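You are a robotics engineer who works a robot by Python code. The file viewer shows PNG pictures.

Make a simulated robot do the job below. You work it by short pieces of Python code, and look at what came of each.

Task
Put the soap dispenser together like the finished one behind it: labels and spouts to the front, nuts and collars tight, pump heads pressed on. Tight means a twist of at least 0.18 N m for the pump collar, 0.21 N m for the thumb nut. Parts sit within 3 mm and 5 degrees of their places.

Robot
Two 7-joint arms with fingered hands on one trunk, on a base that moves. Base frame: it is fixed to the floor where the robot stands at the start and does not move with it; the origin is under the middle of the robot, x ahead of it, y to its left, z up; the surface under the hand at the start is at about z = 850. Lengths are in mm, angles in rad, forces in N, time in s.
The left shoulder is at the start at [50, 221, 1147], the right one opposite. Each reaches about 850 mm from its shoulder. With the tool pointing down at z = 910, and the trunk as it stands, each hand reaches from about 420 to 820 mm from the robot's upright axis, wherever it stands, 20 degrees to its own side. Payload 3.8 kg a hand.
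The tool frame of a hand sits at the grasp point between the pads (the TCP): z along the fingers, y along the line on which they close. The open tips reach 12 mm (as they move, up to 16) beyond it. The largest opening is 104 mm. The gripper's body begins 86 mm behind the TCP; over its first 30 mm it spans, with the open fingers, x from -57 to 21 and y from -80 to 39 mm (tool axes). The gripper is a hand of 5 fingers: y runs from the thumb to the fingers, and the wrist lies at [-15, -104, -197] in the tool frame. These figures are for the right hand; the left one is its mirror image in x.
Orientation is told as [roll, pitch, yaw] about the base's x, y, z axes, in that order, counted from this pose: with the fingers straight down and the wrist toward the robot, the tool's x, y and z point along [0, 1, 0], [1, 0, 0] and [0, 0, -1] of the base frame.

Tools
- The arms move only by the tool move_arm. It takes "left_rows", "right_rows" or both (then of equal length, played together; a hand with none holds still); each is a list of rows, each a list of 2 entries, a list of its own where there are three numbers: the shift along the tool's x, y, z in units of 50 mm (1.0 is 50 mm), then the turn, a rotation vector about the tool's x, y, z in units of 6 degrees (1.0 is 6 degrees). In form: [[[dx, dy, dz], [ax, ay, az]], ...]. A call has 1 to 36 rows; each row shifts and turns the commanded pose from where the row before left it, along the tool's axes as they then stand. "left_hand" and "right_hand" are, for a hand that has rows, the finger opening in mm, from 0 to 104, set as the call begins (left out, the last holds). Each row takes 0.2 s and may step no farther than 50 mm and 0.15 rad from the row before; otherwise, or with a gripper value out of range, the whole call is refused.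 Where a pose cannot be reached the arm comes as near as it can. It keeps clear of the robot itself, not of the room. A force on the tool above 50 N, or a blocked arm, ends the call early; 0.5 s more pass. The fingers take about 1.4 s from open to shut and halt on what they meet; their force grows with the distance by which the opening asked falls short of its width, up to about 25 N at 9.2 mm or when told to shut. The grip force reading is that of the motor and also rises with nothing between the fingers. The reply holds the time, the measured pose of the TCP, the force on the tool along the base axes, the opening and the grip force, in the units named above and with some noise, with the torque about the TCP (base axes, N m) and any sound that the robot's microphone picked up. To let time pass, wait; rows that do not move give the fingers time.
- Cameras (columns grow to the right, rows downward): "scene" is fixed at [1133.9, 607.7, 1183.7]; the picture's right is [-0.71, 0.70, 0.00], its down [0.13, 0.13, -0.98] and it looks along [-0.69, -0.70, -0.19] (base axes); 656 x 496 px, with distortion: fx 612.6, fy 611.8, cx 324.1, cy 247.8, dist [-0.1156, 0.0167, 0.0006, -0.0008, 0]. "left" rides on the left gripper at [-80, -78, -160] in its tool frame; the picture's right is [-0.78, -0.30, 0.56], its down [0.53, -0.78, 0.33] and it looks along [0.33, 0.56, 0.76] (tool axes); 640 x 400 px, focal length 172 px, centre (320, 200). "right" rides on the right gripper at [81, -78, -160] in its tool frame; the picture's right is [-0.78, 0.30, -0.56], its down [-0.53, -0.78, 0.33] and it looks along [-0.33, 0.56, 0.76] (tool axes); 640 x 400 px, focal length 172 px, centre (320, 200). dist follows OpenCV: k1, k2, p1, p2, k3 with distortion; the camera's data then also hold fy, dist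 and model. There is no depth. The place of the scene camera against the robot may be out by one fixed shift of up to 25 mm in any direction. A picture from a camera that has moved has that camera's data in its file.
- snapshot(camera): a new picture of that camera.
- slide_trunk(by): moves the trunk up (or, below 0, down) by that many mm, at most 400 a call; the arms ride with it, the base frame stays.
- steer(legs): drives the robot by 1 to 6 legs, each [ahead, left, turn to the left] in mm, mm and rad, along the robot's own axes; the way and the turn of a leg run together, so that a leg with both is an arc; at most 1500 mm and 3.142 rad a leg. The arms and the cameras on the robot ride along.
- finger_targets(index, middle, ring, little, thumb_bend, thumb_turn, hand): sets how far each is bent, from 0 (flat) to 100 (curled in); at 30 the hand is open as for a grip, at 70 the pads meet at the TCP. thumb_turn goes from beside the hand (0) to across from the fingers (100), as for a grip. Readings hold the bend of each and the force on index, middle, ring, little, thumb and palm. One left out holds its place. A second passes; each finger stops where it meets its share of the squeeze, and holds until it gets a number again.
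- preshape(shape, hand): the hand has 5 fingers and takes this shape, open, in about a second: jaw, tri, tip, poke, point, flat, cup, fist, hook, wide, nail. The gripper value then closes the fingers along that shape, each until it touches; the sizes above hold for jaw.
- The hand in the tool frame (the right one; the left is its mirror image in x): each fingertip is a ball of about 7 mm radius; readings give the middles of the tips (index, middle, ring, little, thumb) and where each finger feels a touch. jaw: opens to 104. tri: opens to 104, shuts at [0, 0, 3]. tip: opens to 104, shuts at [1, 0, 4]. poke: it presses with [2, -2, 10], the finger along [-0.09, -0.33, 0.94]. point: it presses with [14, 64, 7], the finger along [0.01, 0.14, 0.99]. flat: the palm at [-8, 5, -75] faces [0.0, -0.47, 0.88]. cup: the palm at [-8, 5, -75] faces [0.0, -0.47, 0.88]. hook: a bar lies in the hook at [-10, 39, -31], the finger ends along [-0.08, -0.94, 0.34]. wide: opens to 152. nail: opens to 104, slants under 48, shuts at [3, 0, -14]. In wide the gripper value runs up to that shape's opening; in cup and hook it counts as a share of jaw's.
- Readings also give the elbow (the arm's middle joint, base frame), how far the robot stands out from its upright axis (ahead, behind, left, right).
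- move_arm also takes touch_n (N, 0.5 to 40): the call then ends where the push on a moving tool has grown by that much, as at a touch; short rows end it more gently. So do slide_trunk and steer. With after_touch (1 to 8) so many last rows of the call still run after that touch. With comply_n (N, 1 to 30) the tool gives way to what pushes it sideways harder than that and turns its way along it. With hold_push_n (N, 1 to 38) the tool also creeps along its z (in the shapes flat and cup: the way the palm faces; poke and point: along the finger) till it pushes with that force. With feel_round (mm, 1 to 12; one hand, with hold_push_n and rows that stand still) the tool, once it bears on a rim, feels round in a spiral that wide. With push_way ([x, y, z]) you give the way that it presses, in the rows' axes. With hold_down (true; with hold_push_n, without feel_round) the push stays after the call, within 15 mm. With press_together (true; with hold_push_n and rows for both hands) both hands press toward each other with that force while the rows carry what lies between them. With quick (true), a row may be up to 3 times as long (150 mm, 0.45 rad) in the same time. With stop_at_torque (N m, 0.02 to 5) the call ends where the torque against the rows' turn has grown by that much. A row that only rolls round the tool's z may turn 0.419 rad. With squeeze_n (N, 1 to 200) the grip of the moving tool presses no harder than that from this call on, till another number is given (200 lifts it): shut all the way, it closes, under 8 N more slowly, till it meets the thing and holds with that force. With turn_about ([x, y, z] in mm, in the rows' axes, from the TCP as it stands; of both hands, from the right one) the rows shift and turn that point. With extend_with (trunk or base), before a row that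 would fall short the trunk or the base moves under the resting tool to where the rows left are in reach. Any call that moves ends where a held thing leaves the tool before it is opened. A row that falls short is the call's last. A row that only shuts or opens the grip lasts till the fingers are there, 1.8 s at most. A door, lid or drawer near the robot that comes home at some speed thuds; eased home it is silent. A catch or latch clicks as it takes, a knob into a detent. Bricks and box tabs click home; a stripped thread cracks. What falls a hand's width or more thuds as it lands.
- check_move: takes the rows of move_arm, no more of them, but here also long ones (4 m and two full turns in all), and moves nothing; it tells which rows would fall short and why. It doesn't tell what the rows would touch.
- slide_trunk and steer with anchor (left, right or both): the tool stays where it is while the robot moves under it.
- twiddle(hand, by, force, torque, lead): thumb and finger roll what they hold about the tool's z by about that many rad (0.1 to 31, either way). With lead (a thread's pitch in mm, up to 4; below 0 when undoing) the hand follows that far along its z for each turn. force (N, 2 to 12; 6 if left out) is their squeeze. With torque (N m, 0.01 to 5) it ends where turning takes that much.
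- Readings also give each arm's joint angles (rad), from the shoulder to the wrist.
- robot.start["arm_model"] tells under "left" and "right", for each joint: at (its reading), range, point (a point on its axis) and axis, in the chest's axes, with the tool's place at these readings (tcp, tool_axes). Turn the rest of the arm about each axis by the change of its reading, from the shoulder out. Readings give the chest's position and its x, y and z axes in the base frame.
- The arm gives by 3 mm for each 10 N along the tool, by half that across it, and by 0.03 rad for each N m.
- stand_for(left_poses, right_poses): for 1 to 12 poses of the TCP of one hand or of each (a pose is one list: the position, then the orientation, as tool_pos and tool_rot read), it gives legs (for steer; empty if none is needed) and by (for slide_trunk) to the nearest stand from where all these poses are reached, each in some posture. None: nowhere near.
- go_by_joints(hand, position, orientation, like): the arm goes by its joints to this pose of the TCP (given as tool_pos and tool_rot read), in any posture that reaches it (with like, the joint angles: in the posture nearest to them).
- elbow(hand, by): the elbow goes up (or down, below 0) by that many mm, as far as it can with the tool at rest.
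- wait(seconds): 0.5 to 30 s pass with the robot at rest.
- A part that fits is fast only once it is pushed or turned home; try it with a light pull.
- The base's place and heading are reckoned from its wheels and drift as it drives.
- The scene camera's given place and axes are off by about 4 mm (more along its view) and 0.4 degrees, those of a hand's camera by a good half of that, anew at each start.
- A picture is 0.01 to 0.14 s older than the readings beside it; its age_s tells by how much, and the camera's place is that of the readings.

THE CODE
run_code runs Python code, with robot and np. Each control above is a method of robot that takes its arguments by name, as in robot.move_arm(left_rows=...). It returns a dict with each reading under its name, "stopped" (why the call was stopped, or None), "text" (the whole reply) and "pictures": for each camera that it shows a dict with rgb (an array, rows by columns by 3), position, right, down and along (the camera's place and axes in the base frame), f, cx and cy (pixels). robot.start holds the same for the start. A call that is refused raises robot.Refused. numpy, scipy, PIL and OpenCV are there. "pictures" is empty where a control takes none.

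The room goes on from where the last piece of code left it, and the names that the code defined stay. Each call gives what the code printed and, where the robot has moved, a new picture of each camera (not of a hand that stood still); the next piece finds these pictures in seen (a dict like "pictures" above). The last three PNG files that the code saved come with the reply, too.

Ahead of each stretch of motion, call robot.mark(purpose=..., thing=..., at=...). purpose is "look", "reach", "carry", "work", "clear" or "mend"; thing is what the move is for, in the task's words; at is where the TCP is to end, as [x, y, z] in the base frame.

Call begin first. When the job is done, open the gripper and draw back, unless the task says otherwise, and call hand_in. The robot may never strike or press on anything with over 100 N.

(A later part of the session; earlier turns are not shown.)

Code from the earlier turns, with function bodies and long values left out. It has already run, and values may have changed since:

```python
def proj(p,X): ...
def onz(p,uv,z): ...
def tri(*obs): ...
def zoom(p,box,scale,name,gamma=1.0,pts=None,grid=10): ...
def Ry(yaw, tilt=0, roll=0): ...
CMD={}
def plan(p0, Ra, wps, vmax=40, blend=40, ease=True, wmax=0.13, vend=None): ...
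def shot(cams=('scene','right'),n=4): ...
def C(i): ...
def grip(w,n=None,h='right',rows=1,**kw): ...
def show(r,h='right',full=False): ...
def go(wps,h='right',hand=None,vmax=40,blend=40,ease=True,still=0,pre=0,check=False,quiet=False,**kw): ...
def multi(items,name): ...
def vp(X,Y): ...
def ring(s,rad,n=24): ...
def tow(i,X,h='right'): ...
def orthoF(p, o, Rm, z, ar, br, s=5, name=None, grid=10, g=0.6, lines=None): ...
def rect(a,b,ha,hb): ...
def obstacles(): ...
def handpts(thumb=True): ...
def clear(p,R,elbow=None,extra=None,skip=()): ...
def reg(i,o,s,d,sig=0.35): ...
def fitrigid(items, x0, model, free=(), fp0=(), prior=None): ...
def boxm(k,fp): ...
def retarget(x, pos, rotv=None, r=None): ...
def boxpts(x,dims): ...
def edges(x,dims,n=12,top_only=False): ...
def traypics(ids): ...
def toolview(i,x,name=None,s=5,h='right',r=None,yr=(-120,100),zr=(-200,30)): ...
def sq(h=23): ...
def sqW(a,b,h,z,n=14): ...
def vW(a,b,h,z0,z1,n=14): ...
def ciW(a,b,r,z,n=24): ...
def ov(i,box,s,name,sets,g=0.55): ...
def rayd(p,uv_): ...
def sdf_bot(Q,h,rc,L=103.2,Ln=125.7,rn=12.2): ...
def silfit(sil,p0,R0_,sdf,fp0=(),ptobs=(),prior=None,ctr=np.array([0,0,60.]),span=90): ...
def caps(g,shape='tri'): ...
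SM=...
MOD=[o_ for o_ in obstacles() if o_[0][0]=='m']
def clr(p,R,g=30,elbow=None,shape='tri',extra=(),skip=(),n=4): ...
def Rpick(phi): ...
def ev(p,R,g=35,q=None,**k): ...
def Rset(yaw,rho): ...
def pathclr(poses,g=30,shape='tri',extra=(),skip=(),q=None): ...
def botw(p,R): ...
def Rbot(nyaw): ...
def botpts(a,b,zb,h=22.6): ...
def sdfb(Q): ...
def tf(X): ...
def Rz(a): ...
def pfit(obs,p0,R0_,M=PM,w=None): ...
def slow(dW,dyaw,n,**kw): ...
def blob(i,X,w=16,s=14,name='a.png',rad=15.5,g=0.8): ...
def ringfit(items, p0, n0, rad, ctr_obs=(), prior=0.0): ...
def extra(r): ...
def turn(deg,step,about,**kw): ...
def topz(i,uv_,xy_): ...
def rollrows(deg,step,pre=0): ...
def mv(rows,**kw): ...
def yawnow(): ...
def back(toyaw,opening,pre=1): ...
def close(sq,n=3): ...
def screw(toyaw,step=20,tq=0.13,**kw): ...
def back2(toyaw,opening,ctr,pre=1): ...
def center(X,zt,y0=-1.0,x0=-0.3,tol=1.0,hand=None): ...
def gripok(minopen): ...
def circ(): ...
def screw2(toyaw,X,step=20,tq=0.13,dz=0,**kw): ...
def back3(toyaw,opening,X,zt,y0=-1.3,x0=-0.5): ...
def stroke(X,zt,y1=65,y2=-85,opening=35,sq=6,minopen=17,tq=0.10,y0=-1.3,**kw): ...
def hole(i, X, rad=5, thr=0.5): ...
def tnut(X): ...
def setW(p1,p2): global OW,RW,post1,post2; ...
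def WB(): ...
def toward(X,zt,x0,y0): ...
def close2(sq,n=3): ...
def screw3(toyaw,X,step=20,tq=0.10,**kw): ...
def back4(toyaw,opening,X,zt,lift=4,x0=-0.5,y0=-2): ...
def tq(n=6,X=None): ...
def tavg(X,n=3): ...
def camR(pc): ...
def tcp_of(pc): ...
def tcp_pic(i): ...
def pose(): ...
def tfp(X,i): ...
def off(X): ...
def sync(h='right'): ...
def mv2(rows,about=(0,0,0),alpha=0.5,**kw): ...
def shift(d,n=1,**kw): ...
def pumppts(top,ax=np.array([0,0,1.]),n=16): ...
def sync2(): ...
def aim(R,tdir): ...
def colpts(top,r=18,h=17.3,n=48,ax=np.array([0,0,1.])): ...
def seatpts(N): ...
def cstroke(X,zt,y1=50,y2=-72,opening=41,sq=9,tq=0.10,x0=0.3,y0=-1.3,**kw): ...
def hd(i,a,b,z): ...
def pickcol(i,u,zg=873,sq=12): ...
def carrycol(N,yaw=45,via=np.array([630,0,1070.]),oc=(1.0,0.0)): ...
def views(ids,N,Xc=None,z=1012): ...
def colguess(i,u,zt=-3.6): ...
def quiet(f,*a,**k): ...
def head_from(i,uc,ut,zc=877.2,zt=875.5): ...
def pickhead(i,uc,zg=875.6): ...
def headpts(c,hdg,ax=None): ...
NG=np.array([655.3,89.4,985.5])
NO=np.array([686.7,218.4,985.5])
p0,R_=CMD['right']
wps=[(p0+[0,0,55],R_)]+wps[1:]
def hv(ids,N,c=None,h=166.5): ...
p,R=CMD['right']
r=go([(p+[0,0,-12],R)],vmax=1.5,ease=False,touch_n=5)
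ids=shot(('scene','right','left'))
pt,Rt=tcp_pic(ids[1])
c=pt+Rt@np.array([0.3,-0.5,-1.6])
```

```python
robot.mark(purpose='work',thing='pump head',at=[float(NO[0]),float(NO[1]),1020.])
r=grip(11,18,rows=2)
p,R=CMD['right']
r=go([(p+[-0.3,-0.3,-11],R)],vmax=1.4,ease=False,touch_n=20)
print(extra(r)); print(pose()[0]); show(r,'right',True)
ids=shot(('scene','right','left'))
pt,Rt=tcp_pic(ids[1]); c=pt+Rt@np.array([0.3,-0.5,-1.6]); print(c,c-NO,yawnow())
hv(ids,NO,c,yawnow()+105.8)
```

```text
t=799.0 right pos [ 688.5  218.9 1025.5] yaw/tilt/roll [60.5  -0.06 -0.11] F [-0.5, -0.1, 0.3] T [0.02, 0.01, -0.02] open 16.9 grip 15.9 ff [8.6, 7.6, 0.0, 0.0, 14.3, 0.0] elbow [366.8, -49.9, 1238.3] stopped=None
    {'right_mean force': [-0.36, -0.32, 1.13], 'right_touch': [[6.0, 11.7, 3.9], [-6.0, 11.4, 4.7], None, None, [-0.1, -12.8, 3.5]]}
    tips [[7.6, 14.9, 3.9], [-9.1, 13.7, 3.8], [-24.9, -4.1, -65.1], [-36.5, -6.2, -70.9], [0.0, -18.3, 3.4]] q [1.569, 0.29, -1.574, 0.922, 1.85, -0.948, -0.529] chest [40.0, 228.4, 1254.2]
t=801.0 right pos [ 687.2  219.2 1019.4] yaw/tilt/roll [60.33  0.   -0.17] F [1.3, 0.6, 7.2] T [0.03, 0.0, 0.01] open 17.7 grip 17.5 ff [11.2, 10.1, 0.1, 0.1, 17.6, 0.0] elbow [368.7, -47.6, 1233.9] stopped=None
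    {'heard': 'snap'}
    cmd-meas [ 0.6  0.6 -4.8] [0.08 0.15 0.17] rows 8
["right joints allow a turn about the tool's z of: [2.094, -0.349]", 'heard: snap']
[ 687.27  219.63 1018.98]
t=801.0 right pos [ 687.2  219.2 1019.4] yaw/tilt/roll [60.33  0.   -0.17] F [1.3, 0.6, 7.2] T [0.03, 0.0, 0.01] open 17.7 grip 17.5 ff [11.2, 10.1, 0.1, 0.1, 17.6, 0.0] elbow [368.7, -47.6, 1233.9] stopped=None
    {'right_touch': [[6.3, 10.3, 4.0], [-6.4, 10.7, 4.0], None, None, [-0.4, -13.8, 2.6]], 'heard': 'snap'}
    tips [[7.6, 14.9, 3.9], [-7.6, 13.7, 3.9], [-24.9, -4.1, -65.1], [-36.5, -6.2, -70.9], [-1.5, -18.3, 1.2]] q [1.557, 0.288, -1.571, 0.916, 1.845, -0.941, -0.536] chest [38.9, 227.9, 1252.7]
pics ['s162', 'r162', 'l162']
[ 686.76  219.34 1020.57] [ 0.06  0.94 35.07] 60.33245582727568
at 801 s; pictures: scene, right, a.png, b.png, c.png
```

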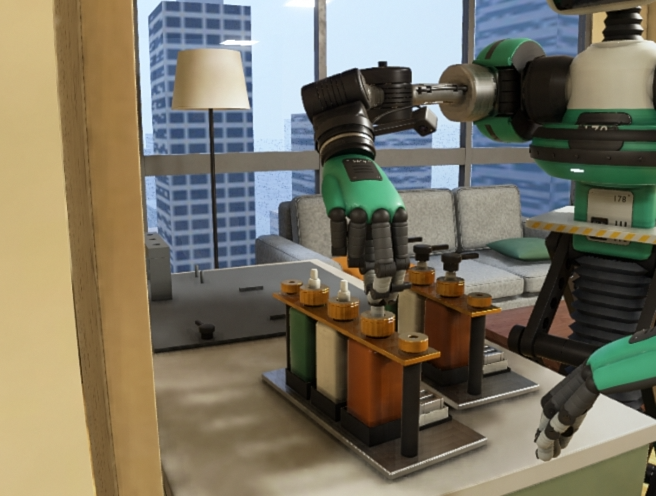

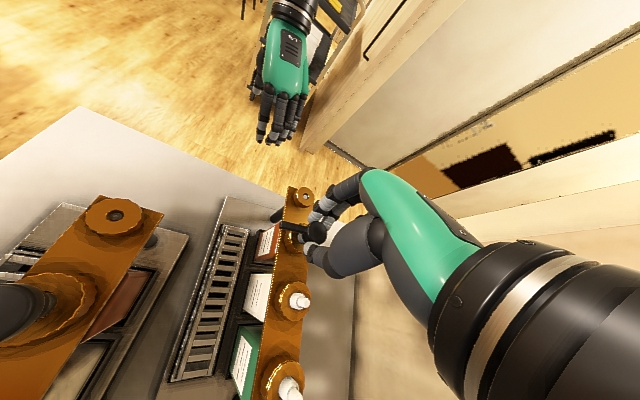

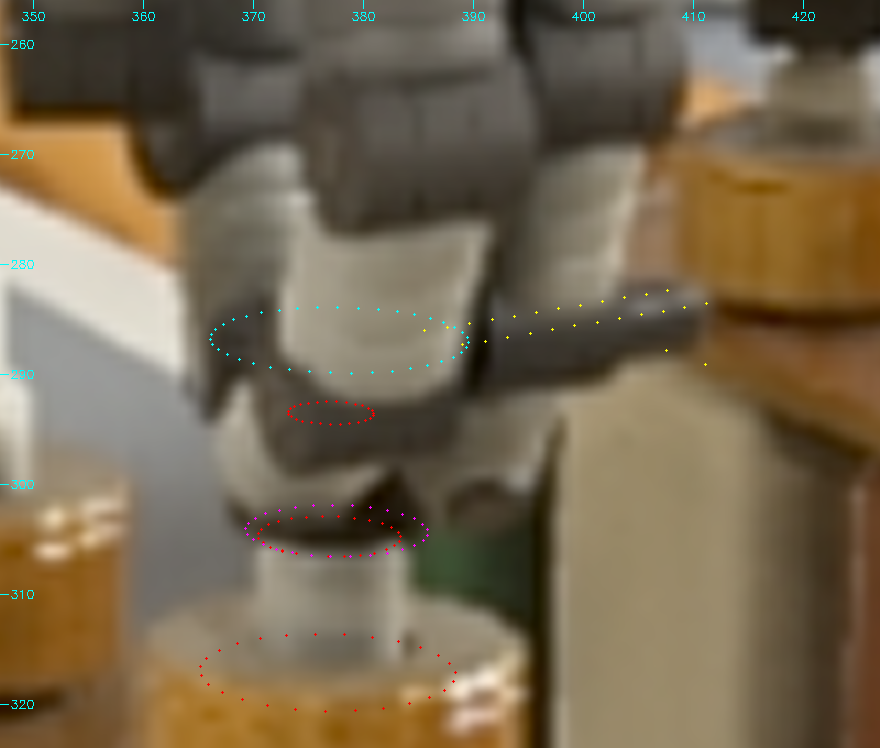

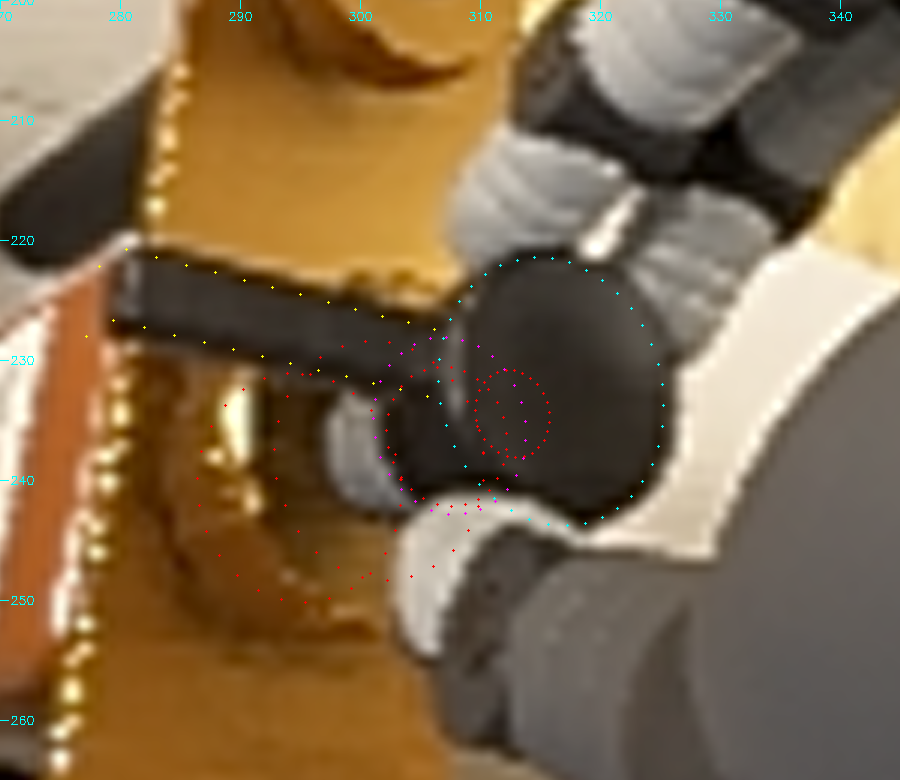

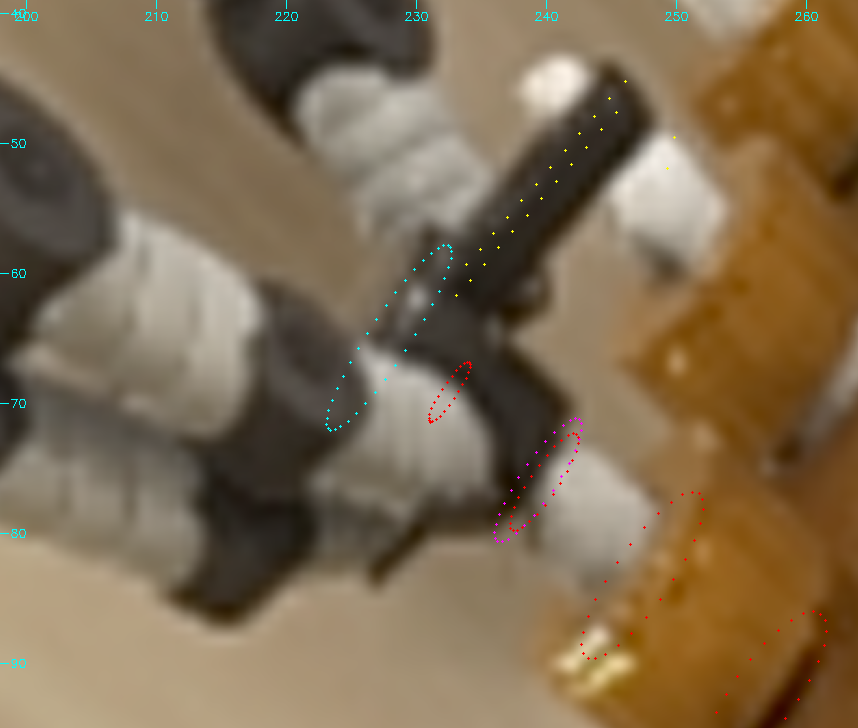

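```python
p,R=CMD['right']
r=go([(np.r_[p[:2]+[-0.4,-0.5],1022.0],R)],vmax=2.5,ease=False,still=2)
print(r.get('right_mean force'))
ids=shot(('right',)); i=ids[0]
zoom(C(i),(270,200,345,265),12,'b.png',gamma=0.9)
print(tcp_pic(i)[0])
print(head_from('r162',(316.7,232.2),(281.2,223.7),1021.4,1019.8))
```

```text
t=802.1 right pos [ 687.3  218.6 1020.1] yaw/tilt/roll [60.33  0.29 -0.06] F [-0.6, -0.2, -2.6] T [0.01, 0.0, 0.01] open 18.0 grip 18.1 ff [10.4, 9.4, 0.0, 0.0, 16.5, 0.0] elbow [367.6, -49.2, 1236.8] stopped=None
    {'right_mean force': [-0.17, 0.2, -1.6]}
    cmd-meas [0.1 0.7 1.9] [ 0.28 -0.09  0.17] rows 5
[-0.17, 0.2, -1.6]
pics ['r163']
[ 687.35  218.13 1018.5 ]
(array([ 686.86,  219.34, 1021.4 ]), 166.0833628991688, 40.16117902965613)
at 802 s; pictures: scene, b.png
```

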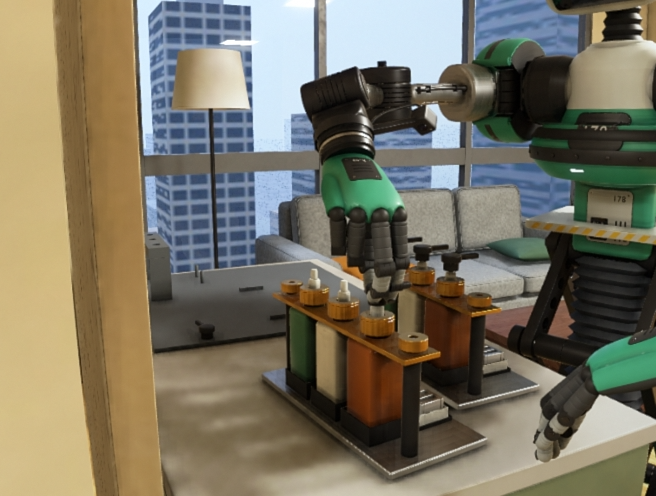

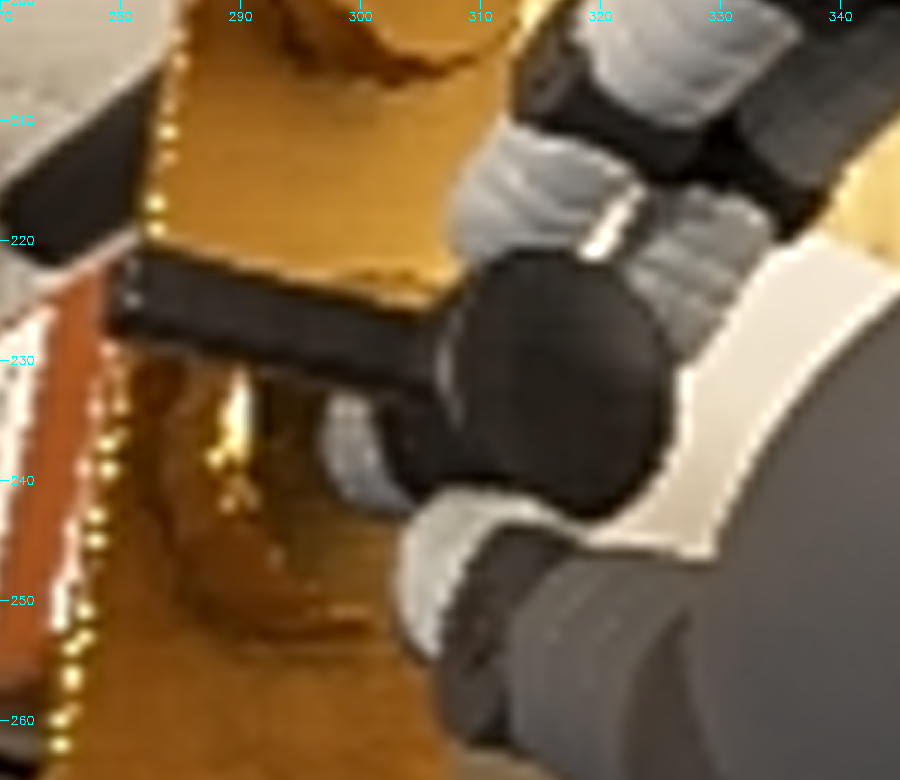

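```python
def addhead(nm,N):
    SM[nm+'H']=(N[0],N[1],12.5,1023)
    e=np.array([np.cos(np.radians(166.5)),np.sin(np.radians(166.5))])
    for k,r_ in enumerate((18,26,33,39)): SM[nm+'S%d'%k]=(N[0]+e[0]*r_,N[1]+e[1]*r_,4,1021)
addhead('orange',NO)
p,R=CMD['right']; Rc=Ry(86)
HC=np.array([419.3,-167.6,899.5])
wps=[(p+[0,0,42],R),(np.array([600,20,1080]),Ry(72)),(np.array([450,-150,1020]),Ry(84)),(HC+[0,0,40],Rc),(HC,Rc)]
bl=[25,70,70,25]
poses=plan(p,R,wps,38,bl)
pathclr(poses[2:],37,'tri')
go(wps,vmax=38,blend=bl,check=True); print(len(poses))
print(MOD)
```

```text
margin 0.6 [('headC', 23), ('mat', 29), ('orangeH', 33), ('orangeS0', 36), ('orangeS1', 38), ('orangeS2', 41), ('orangeP', 43)]
18 every row is in reach
18
[('mhead', array([463.86,  63.34]), 13, 1023.5), ('mcollar', array([463.86,  63.34]), 19.5, 992), ('mspout', array([445.04,  70.12]), 5, 1021), ('mspout', array([430.93,  75.2 ]), 5, 1021), ('mspout', array([418.7 ,  79.61]), 5, 1021), ('mhead', array([486.23, 125.43]), 13, 1023.5), ('mcollar', array([486.23, 125.43]), 19.5, 992), ('mspout', array([467.41, 132.21]), 5, 1021), ('mspout', array([453.3 , 137.29]), 5, 1021), ('mspout', array([441.07, 141.7 ]), 5, 1021), ('mhead', array([508.6 , 187.52]), 13, 1023.5), ('mcollar', array([508.6 , 187.52]), 19.5, 992), ('mspout', array([489.78, 194.3 ]), 5, 1021), ('mspout', array([475.67, 199.39]), 5, 1021), ('mspout', array([463.44, 203.79]), 5, 1021), ('mnut', array([443.86,   7.83]), 16, 986), ('mnut', array([528.59, 243.03]), 16, 986), ('mplate', array([445.55,  12.53]), 24, 970), ('mplate', array([450.64,  26.65]), 24, 970), ('mplate', array([455.72,  40.76]), 24, 970), ('mplate', array([460.81,  54.87]), 24, 970), ('mplate', array([465.89,  68.98]), 24, 970), ('mplate', array([470.97,  83.1 ]), 24, 970),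 ('mplate', array([476.06,  97.21]), 24, 970), ('mplate', array([481.14, 111.32]), 24, 970), ('mplate', array([486.23, 125.43]), 24, 970), ('mplate', array([491.31, 139.54]), 24, 970), ('mplate', array([496.39, 153.66]), 24, 970), ('mplate', array([501.48, 167.77]), 24, 970), ('mplate', array([506.56, 181.88]), 24, 970), ('mplate', array([511.65, 195.99]), 24, 970), ('mplate', array([516.73, 210.1 ]), 24, 970), ('mplate', array([521.81, 224.22]), 24, 970), ('mplate', array([526.9 , 238.33]), 24, 970)]
at 802 s; pictures: scene
```

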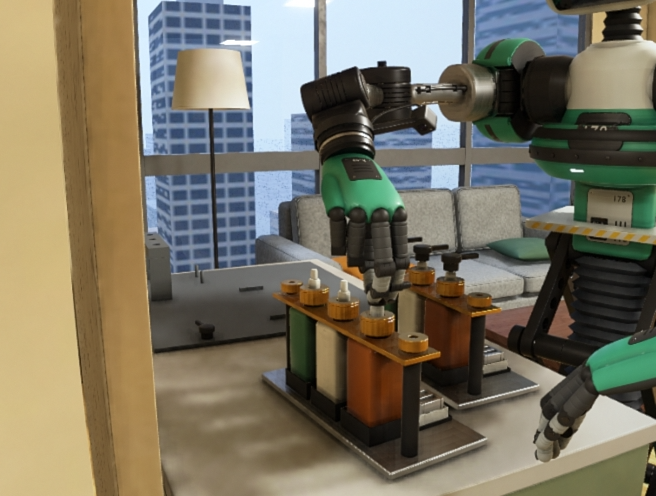

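```python
robot.mark(purpose='clear',thing='pump head',at=[float(p[0]),float(p[1]),float(p[2]+42)])
r=grip(37,10,rows=3)
robot.mark(purpose='reach',thing='pump head',at=[419.3,-167.6,875.6])
r=go(wps,vmax=38,blend=bl,still=1)
ids=shot(('scene','right','left'))
i=ids[1]
ov(i,(255,200,345,275),10,'a.png',headpts([419.3,-167.6,877.2],-25.6),g=0.65)
zoom(C(ids[0]),(290,225,480,350),5,'b.png',gamma=0.8)
```

```text
t=804.0 right pos [ 686.5  217.4 1021.8] yaw/tilt/roll [60.33  0.29 -0.11] F [-0.2, 0.2, 0.4] T [-0.01, 0.02, -0.01] open 37.7 grip 0.0 ff [0.0, 0.0, 0.1, 0.0, 0.0, 0.0] elbow [365.8, -48.7, 1232.9] stopped=None
    {'right_mean force': [-0.18, 0.25, -0.39]}
    tips [[8.4, 24.9, 4.2], [-7.6, 26.0, 4.0], [-25.3, -7.5, -55.3], [-37.0, -8.8, -62.2], [-1.1, -27.1, 3.2]] q [1.56, 0.291, -1.569, 0.923, 1.841, -0.949, -0.527] chest [41.0, 227.4, 1253.1]
t=808.2 right pos [ 418.  -169.2  898.8] yaw/tilt/roll [85.89  0.23 -0.11] F [0.3, 0.0, -0.3] T [-0.02, 0.0, 0.04] open 37.7 grip 0.0 ff [0.0, 0.1, 0.0, 0.0, 0.1, 0.0] elbow [125.4, -278.9, 1231.5] stopped=None
    cmd-meas [1.3 1.6 0.7] [0.24 0.1  0.11] rows 19
pics ['s164', 'r164', 'l164']
at 808 s; pictures: scene, right, a.png, b.png
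```

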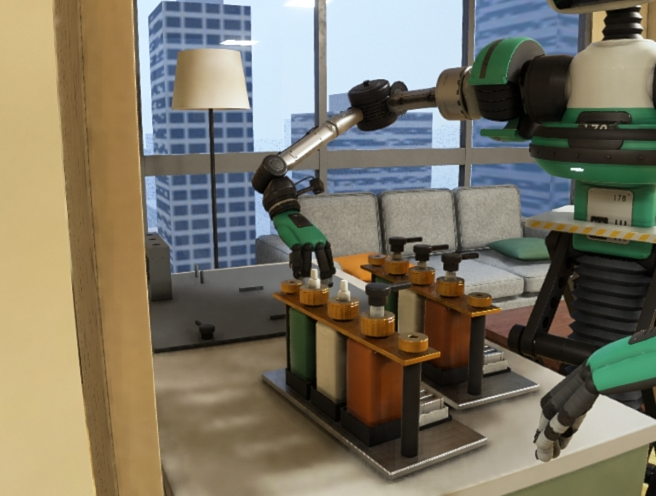

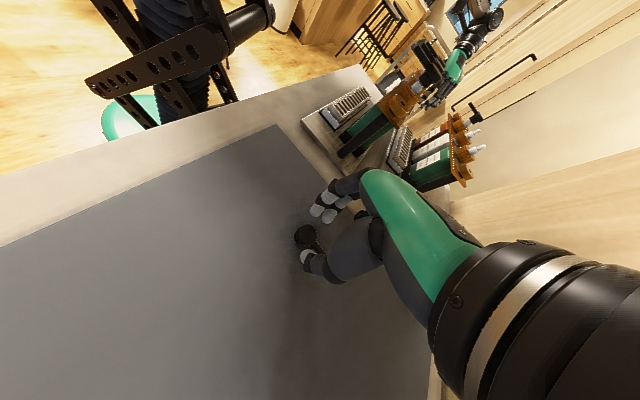

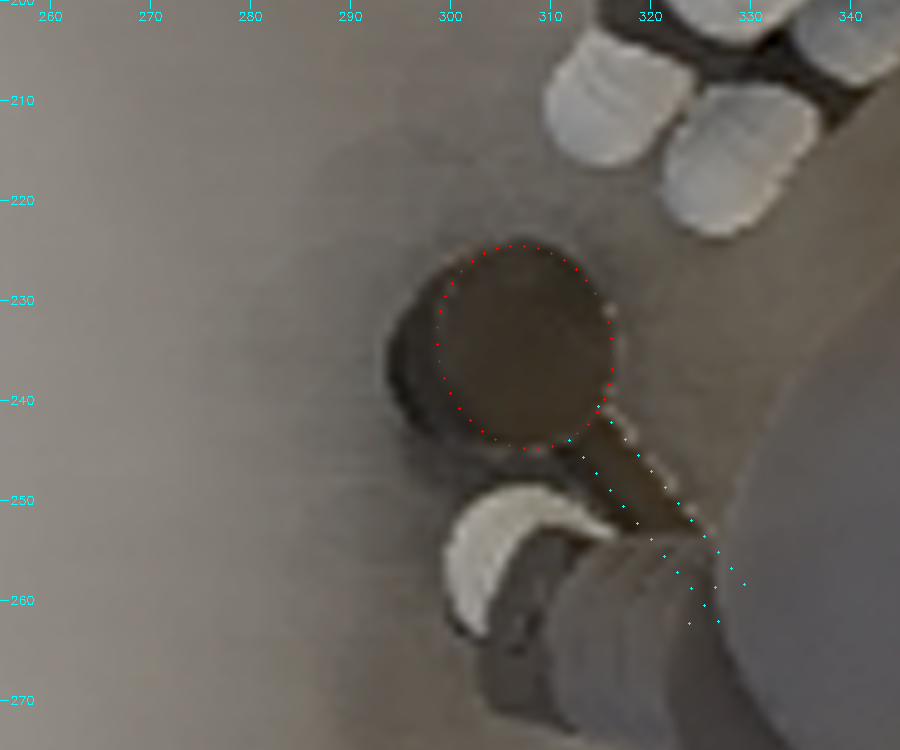

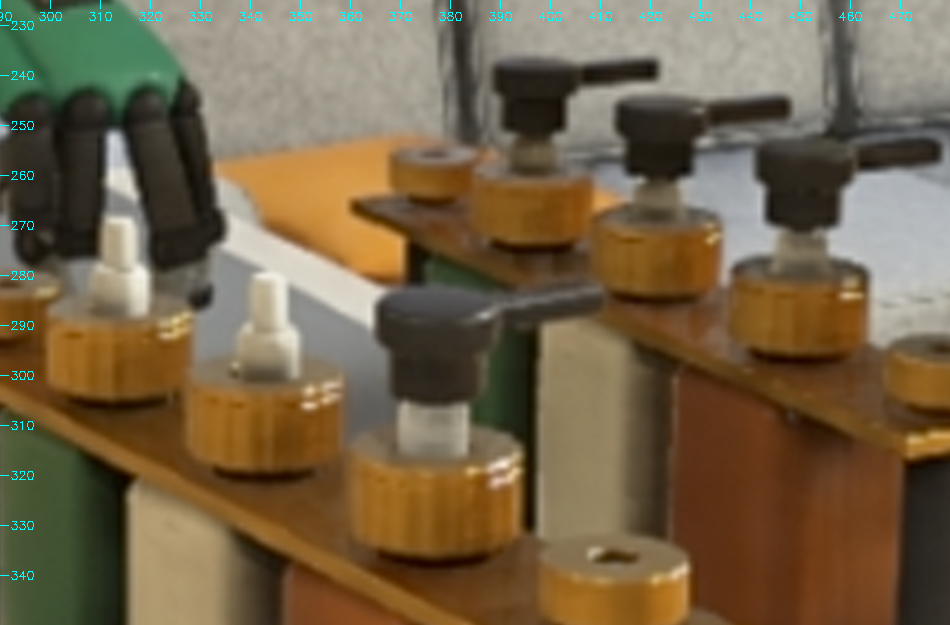

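```python
X=pickhead(i,(307.6,234.4))
ids=shot(('right',)); i=ids[0]
ov(i,(280,200,350,265),10,'a.png',headpts(X,-25.6),g=0.65)
r=grip(15,10,rows=5)
ids=shot(('right',)); i=ids[0]
ov(i,(280,200,350,265),10,'b.png',headpts(X,-25.6),g=0.65)
print(tcp_pic(i)[0])
```

```text
[ 419.07 -167.58  877.2 ] [-1.   2.2 20.8]
t=809.6 right pos [ 420.6 -167.   878.5] yaw/tilt/roll [85.89  0.23 -0.11] F [-1.2, -0.1, -0.1] T [0.0, -0.03, 0.0] open 37.7 grip 0.1 ff [0.1, 0.1, 0.0, 0.0, 0.0, 0.0] elbow [133.2, -279.7, 1224.4] stopped=None
    cmd-meas [-0.1  2.1 -1.8] [-0.01  0.16 -0.03] rows 4
[ 419.51 -167.93  878.01]
pics ['r165']
t=811.8 right pos [ 420.5 -167.   878.7] yaw/tilt/roll [85.89  0.23 -0.11] F [-0.1, 0.3, -0.3] T [0.03, 0.0, -0.04] open 21.6 grip 6.9 ff [3.7, 2.0, 0.0, 0.0, 5.3, 0.0] elbow [133.2, -279.7, 1224.4] stopped=None
    {'right_mean force': [0.03, 0.1, 0.06], 'right_touch': [[5.9, 13.0, 4.1], [-5.0, 12.2, 3.1], None, None, [0.2, -11.8, 2.1]]}
    tips [[9.0, 16.7, 3.8], [-8.9, 16.2, 2.9], [-25.4, -6.8, -65.2], [-35.6, -5.8, -69.7], [-0.3, -17.7, 2.6]] q [1.117, 1.457, -1.538, 1.574, 2.232, -1.086, -1.71] chest [39.1, 227.9, 1254.8]
pics ['r166']
[ 419.46 -167.84  878.33]
at 812 s; pictures: scene, right, a.png, b.png
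```

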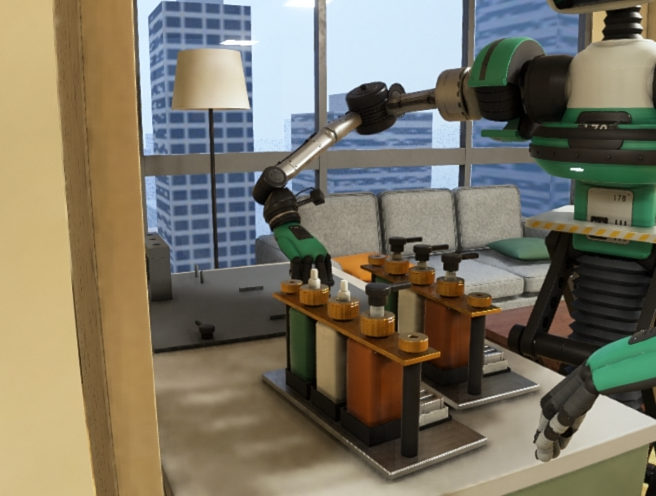

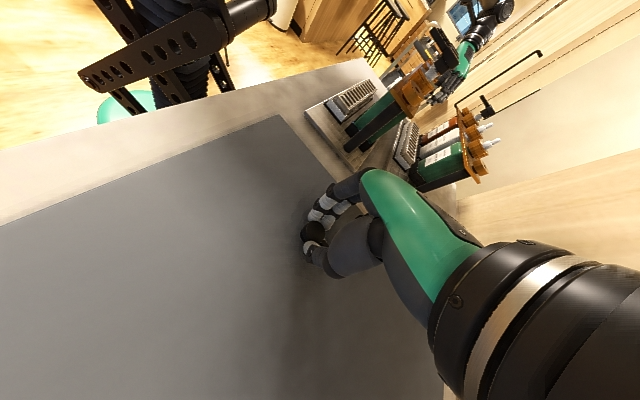

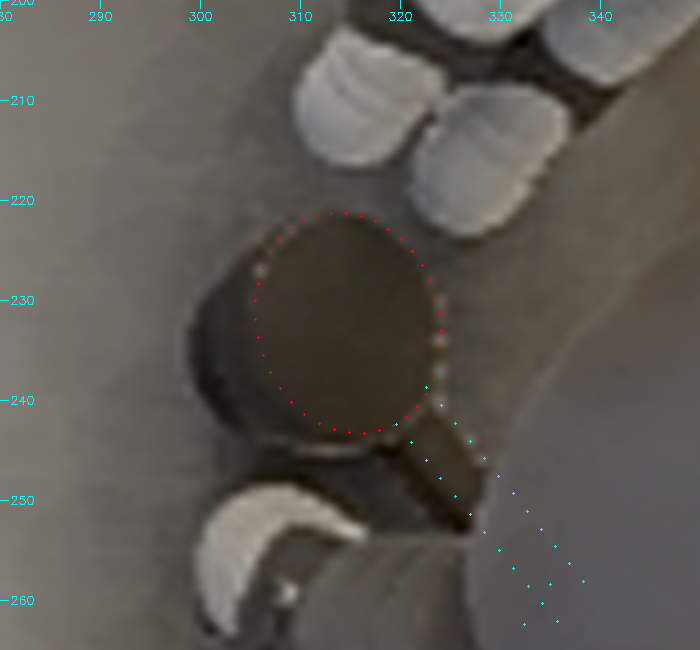

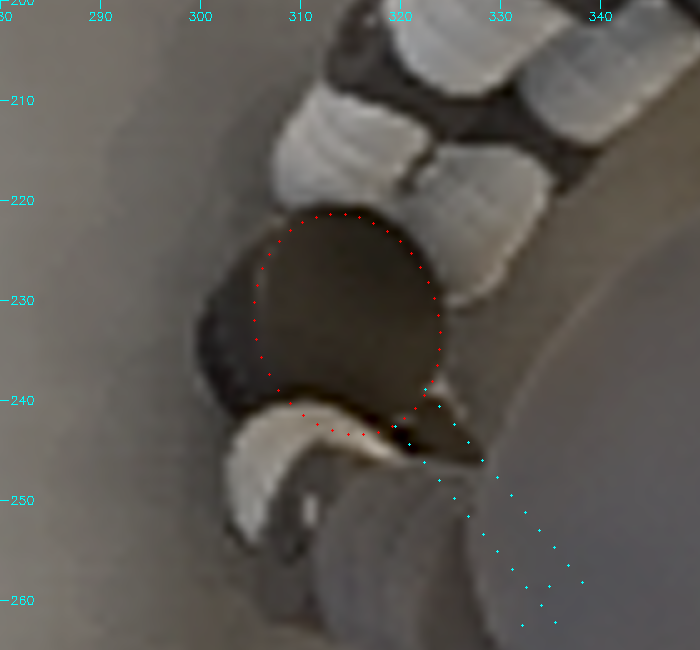

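```python
p,R=CMD['right']
r=go([(p+[0,0,-3.0],R)],hand=27,vmax=3,ease=False,pre=1,still=1)
print(pose()[0])
r=grip(15,10,rows=4)
ids=shot(('right',)); i=ids[0]
ov(i,(280,200,350,265),10,'b.png',headpts(X,-25.6),g=0.65)
print(tcp_pic(i)[0])
```

```text
t=813.3 right pos [ 419.7 -166.4  873.3] yaw/tilt/roll [85.89  0.23 -0.11] F [0.3, -0.1, -0.6] T [0.01, 0.02, 0.01] open 26.9 grip 0.1 ff [0.0, 0.0, 0.0, 0.0, 0.1, 0.0] elbow [136.8, -275.6, 1223.4] stopped=None
    cmd-meas [0.8 1.5 0.4] [-0.01  0.16 -0.03] rows 3
[ 420.51 -167.32  872.96]
t=814.9 right pos [ 419.7 -166.5  873.2] yaw/tilt/roll [85.89  0.23 -0.11] F [-0.3, 0.4, 0.1] T [-0.01, 0.01, 0.0] open 20.7 grip 7.4 ff [3.9, 2.4, 0.1, 0.1, 6.1, 0.0] elbow [134.6, -279.6, 1225.7] stopped=None
    {'right_mean force': [-0.15, -0.18, -0.01], 'right_touch': [[5.2, 13.7, 4.3], [-4.6, 10.9, 3.1], None, None, [0.8, -12.2, 2.1]]}
    tips [[9.6, 17.7, 3.8], [-8.0, 16.0, 4.5], [-24.5, -6.1, -63.2], [-36.3, -6.8, -69.0], [0.6, -18.0, 2.2]] q [1.11, 1.45, -1.539, 1.566, 2.234, -1.08, -1.717] chest [39.1, 227.8, 1254.8]
pics ['r167']
[ 420.62 -167.32  872.97]
at 815 s; pictures: scene, right, b.png
```

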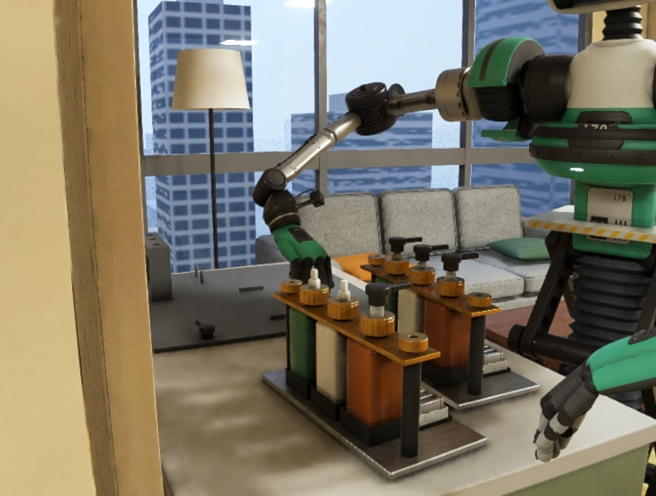

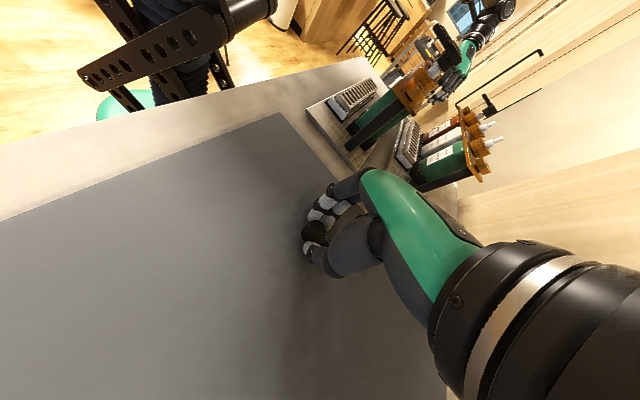

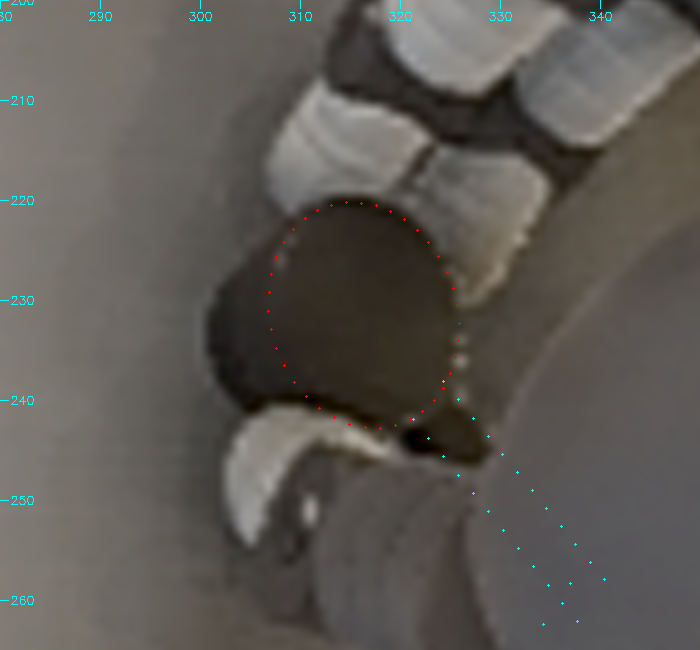

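```python
r=grip(11.5,10,rows=2)
ids=shot(('right',)); i=ids[0]
ov(i,(280,200,350,265),10,'b.png',headpts(X,-25.6),g=0.65)
SM.pop('headC',None)
sync2(); p0,R_=CMD['right']
Xc=onz(C(i),(316.7,231.4),877.2); oC=tfp(Xc,i); print(oC, p0)
Rp=Ry(-81.5)
hov=np.r_[NG[:2],1038]-Rp@np.array([oC[0],oC[1],0])
wps=[(p0+[0,0,50],R_),(np.array([480,-150,1010]),Ry(40)),(np.array([590,-40,1070]),Ry(-35)),(np.r_[hov[:2],1068],Rp),(hov,Rp)]
bl=[25,60,60,25]
poses=plan(p0,R_,wps,32,bl)
ex=[((0,0,3),(0,0,8),9),((0,0,3),(-38,-15,3),4)]
pathclr(poses[2:],19,'tri',ex)
go(wps,vmax=32,blend=bl,check=True); print(len(poses))
go(wps+[(hov+[0,0,-24],Rp)],vmax=32,blend=bl+[0],check=True);
```

```text
t=815.6 right pos [ 419.7 -166.4  873.3] yaw/tilt/roll [85.89  0.23 -0.11] F [-0.2, 0.2, 0.7] T [0.0, 0.02, 0.03] open 19.4 grip 6.9 ff [3.7, 2.5, 0.0, 0.0, 5.9, 0.0] elbow [134.6, -279.6, 1225.7] stopped=None
    {'right_mean force': [-0.18, 0.24, 0.22], 'right_touch': [[5.7, 11.8, 4.0], [-5.4, 11.1, 3.9], None, None, [0.4, -13.2, 3.5]]}
    tips [[9.6, 17.7, 3.8], [-8.0, 16.0, 4.5], [-25.1, -5.3, -66.0], [-36.5, -6.0, -70.7], [-0.8, -17.4, 2.8]] q [1.11, 1.45, -1.539, 1.566, 2.234, -1.08, -1.717] chest [39.1, 227.8, 1254.8]
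pics ['r168']
[ 1.4 -0.5 -4.2] [ 420.16 -166.86  873.14]
margin 0.23 [('greenP', 7), ('greenB', 19), ('greenN', 29), ('creamP', 42), ('post1', 44), ('creamN', 45), ('creamB', 46)]
27 every row is in reach
27
28 every row is in reach
at 816 s; pictures: scene, b.png
```

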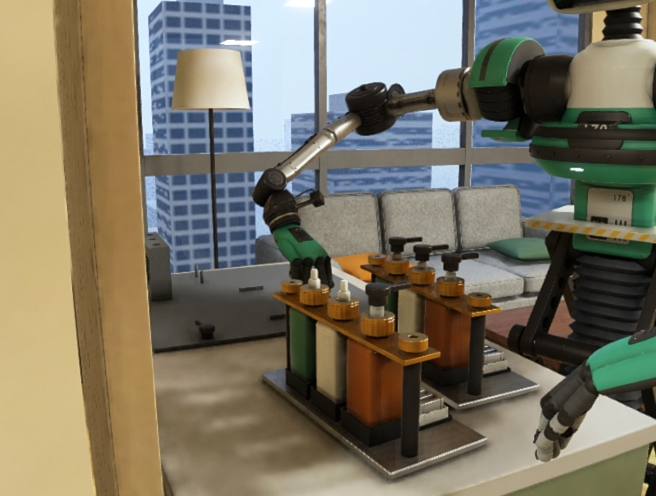

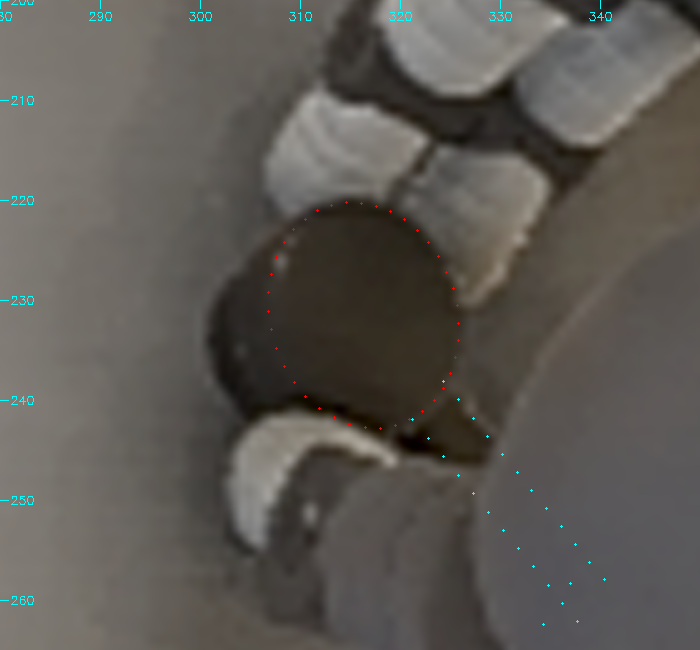

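```python
robot.mark(purpose='carry',thing='pump head',at=[float(NG[0]),float(NG[1]),1019.])
r=go(wps,vmax=32,blend=bl,still=1); show(r,'right',True)
ids=shot(('scene','right','left'))
pt,Rt=tcp_pic(ids[1]); c=pt+Rt@np.array([0.8,-0.3,-3.2]); print(c,c-NG,yawnow())
def hv(ids,N,c=None,h=166.5):
    sets=[seatpts(N)]
    if c is not None:
        t=np.linspace(0,6.283,30)
        sk=np.array([np.array(c)+[8.5*np.cos(a),8.5*np.sin(a),-18.5] for a in t])
        sets=sets+headpts(c,h)+[sk]
    P=np.r_[N[:2],1016]
    u=proj(C(ids[0]),P); ov(ids[0],(int(u[0])-28,int(u[1])-32,int(u[0])+44,int(u[1])+28),12,'a.png',sets,g=0.7)
    ov(ids[1],(280,205,345,262),13,'b.png',sets,g=0.8)
    u=proj(C(ids[2]),P); ov(ids[2],(int(u[0])-24,int(u[1])-26,int(u[0])+26,int(u[1])+20),17,'c.png',sets,g=0.7)
hv(ids,NG,c,yawnow()-111.5)
```

```text
t=821.4 right pos [ 652.9   90.6 1038.9] yaw/tilt/roll [-81.3    0.06  -0.17] F [1.2, -1.0, -0.4] T [-0.01, 0.0, -0.02] open 19.4 grip 7.5 ff [4.2, 2.8, 0.1, 0.0, 5.6, 0.1] elbow [371.7, -21.7, 1240.6] stopped=None
    cmd-meas [ 1.1 -1.9 -0.9] [-0.03 -0.18 -0.2 ] rows 28
t=821.4 right pos [ 652.9   90.6 1038.9] yaw/tilt/roll [-81.3    0.06  -0.17] F [1.2, -1.0, -0.4] T [-0.01, 0.0, -0.02] open 19.4 grip 7.5 ff [4.2, 2.8, 0.1, 0.0, 5.6, 0.1] elbow [371.7, -21.7, 1240.6] stopped=None
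    {'right_touch': [[5.7, 11.5, 4.0], [-4.3, 10.5, 2.5], None, None, [-0.6, -12.0, 2.7]]}
    tips [[9.5, 16.6, 3.9], [-8.8, 15.2, 2.0], [-26.1, -3.8, -66.3], [-36.5, -6.0, -70.7], [-0.8, -17.4, 2.8]] q [1.566, 0.194, -1.531, 0.984, 0.969, -1.937, 2.105] chest [39.2, 227.9, 1254.8]
pics ['s169', 'r169', 'l169']
[ 653.64   89.39 1043.22] [-1.66 -0.01 57.72] -81.30271112906384
at 821 s; pictures: scene, right, a.png, b.png, c.png
```

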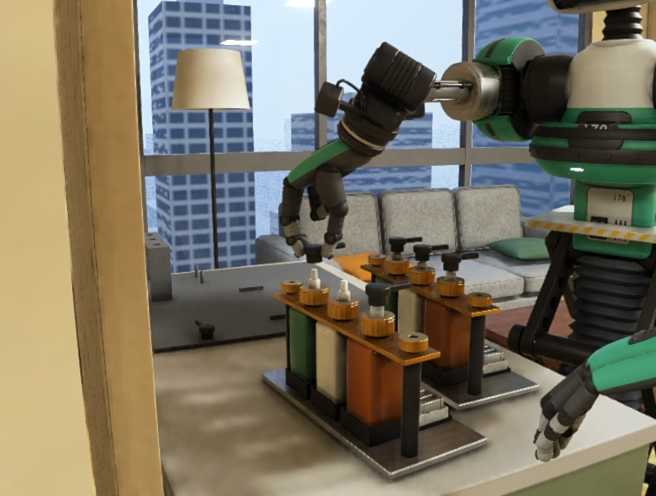

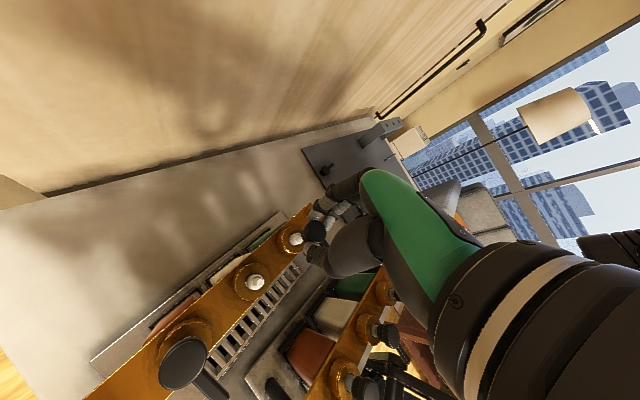

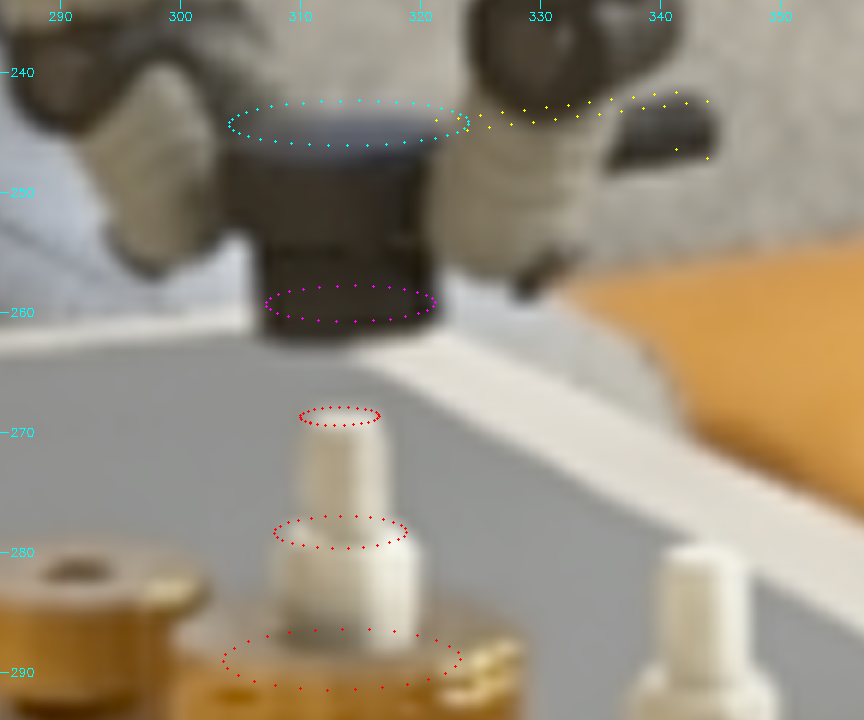

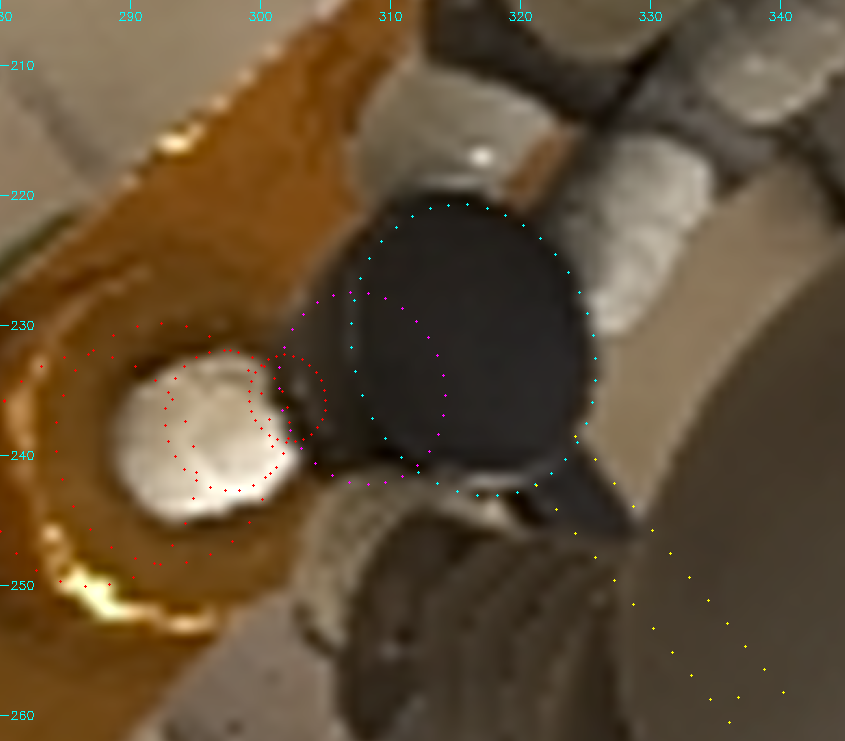

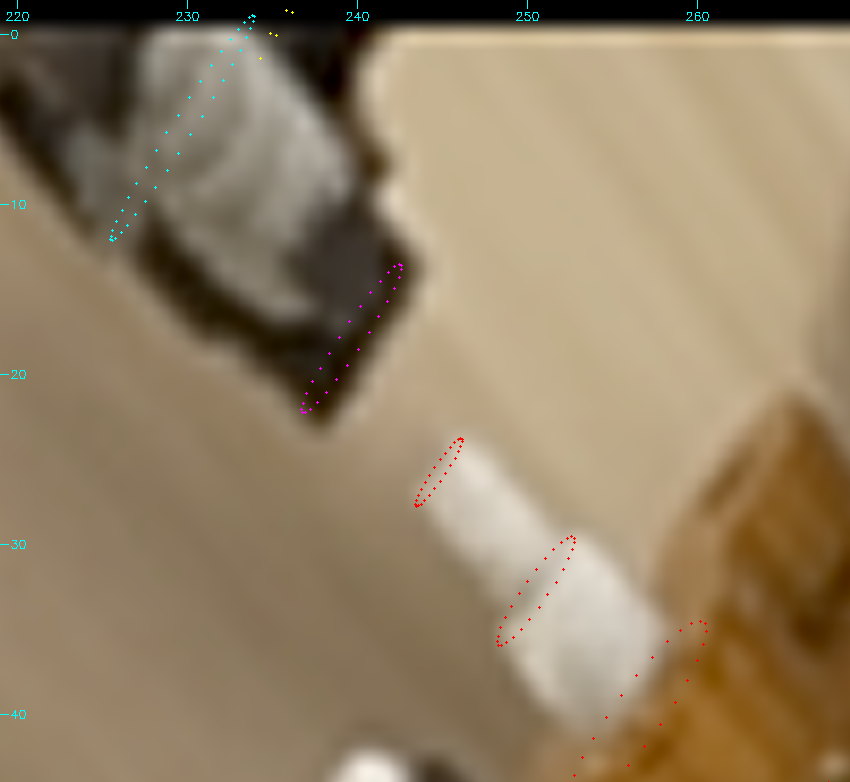

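```python
sk=tri((C(ids[0]),(313.9,261.0)),(C(ids[2]),(240.7,18.2))); st=tri((C(ids[0]),(313.6,268.7)),(C(ids[2]),(245.0,25.9))); print(sk,st,st[0]-sk[0])
cc=sk[0]+[0,0,18.5]
ov(ids[0],(296,232,356,268),16,'a.png',headpts(cc,167.2),g=0.8)
ov(ids[0],(360,272,420,308),16,'b.png',headpts([686.7,218.6,1021.5],166.5),g=0.8)
ov(ids[1],(150,325,240,400),11,'c.png',headpts([686.7,218.6,1021.5],166.5),g=0.7)
```

```text
(array([ 652.8,   88.1, 1022.8]), [0.5, 0.5]) (array([ 655.1,   89.7, 1013.1]), [0.1, 0.1]) [ 2.3  1.6 -9.7]
at 821 s; pictures: a.png, b.png, c.png
```

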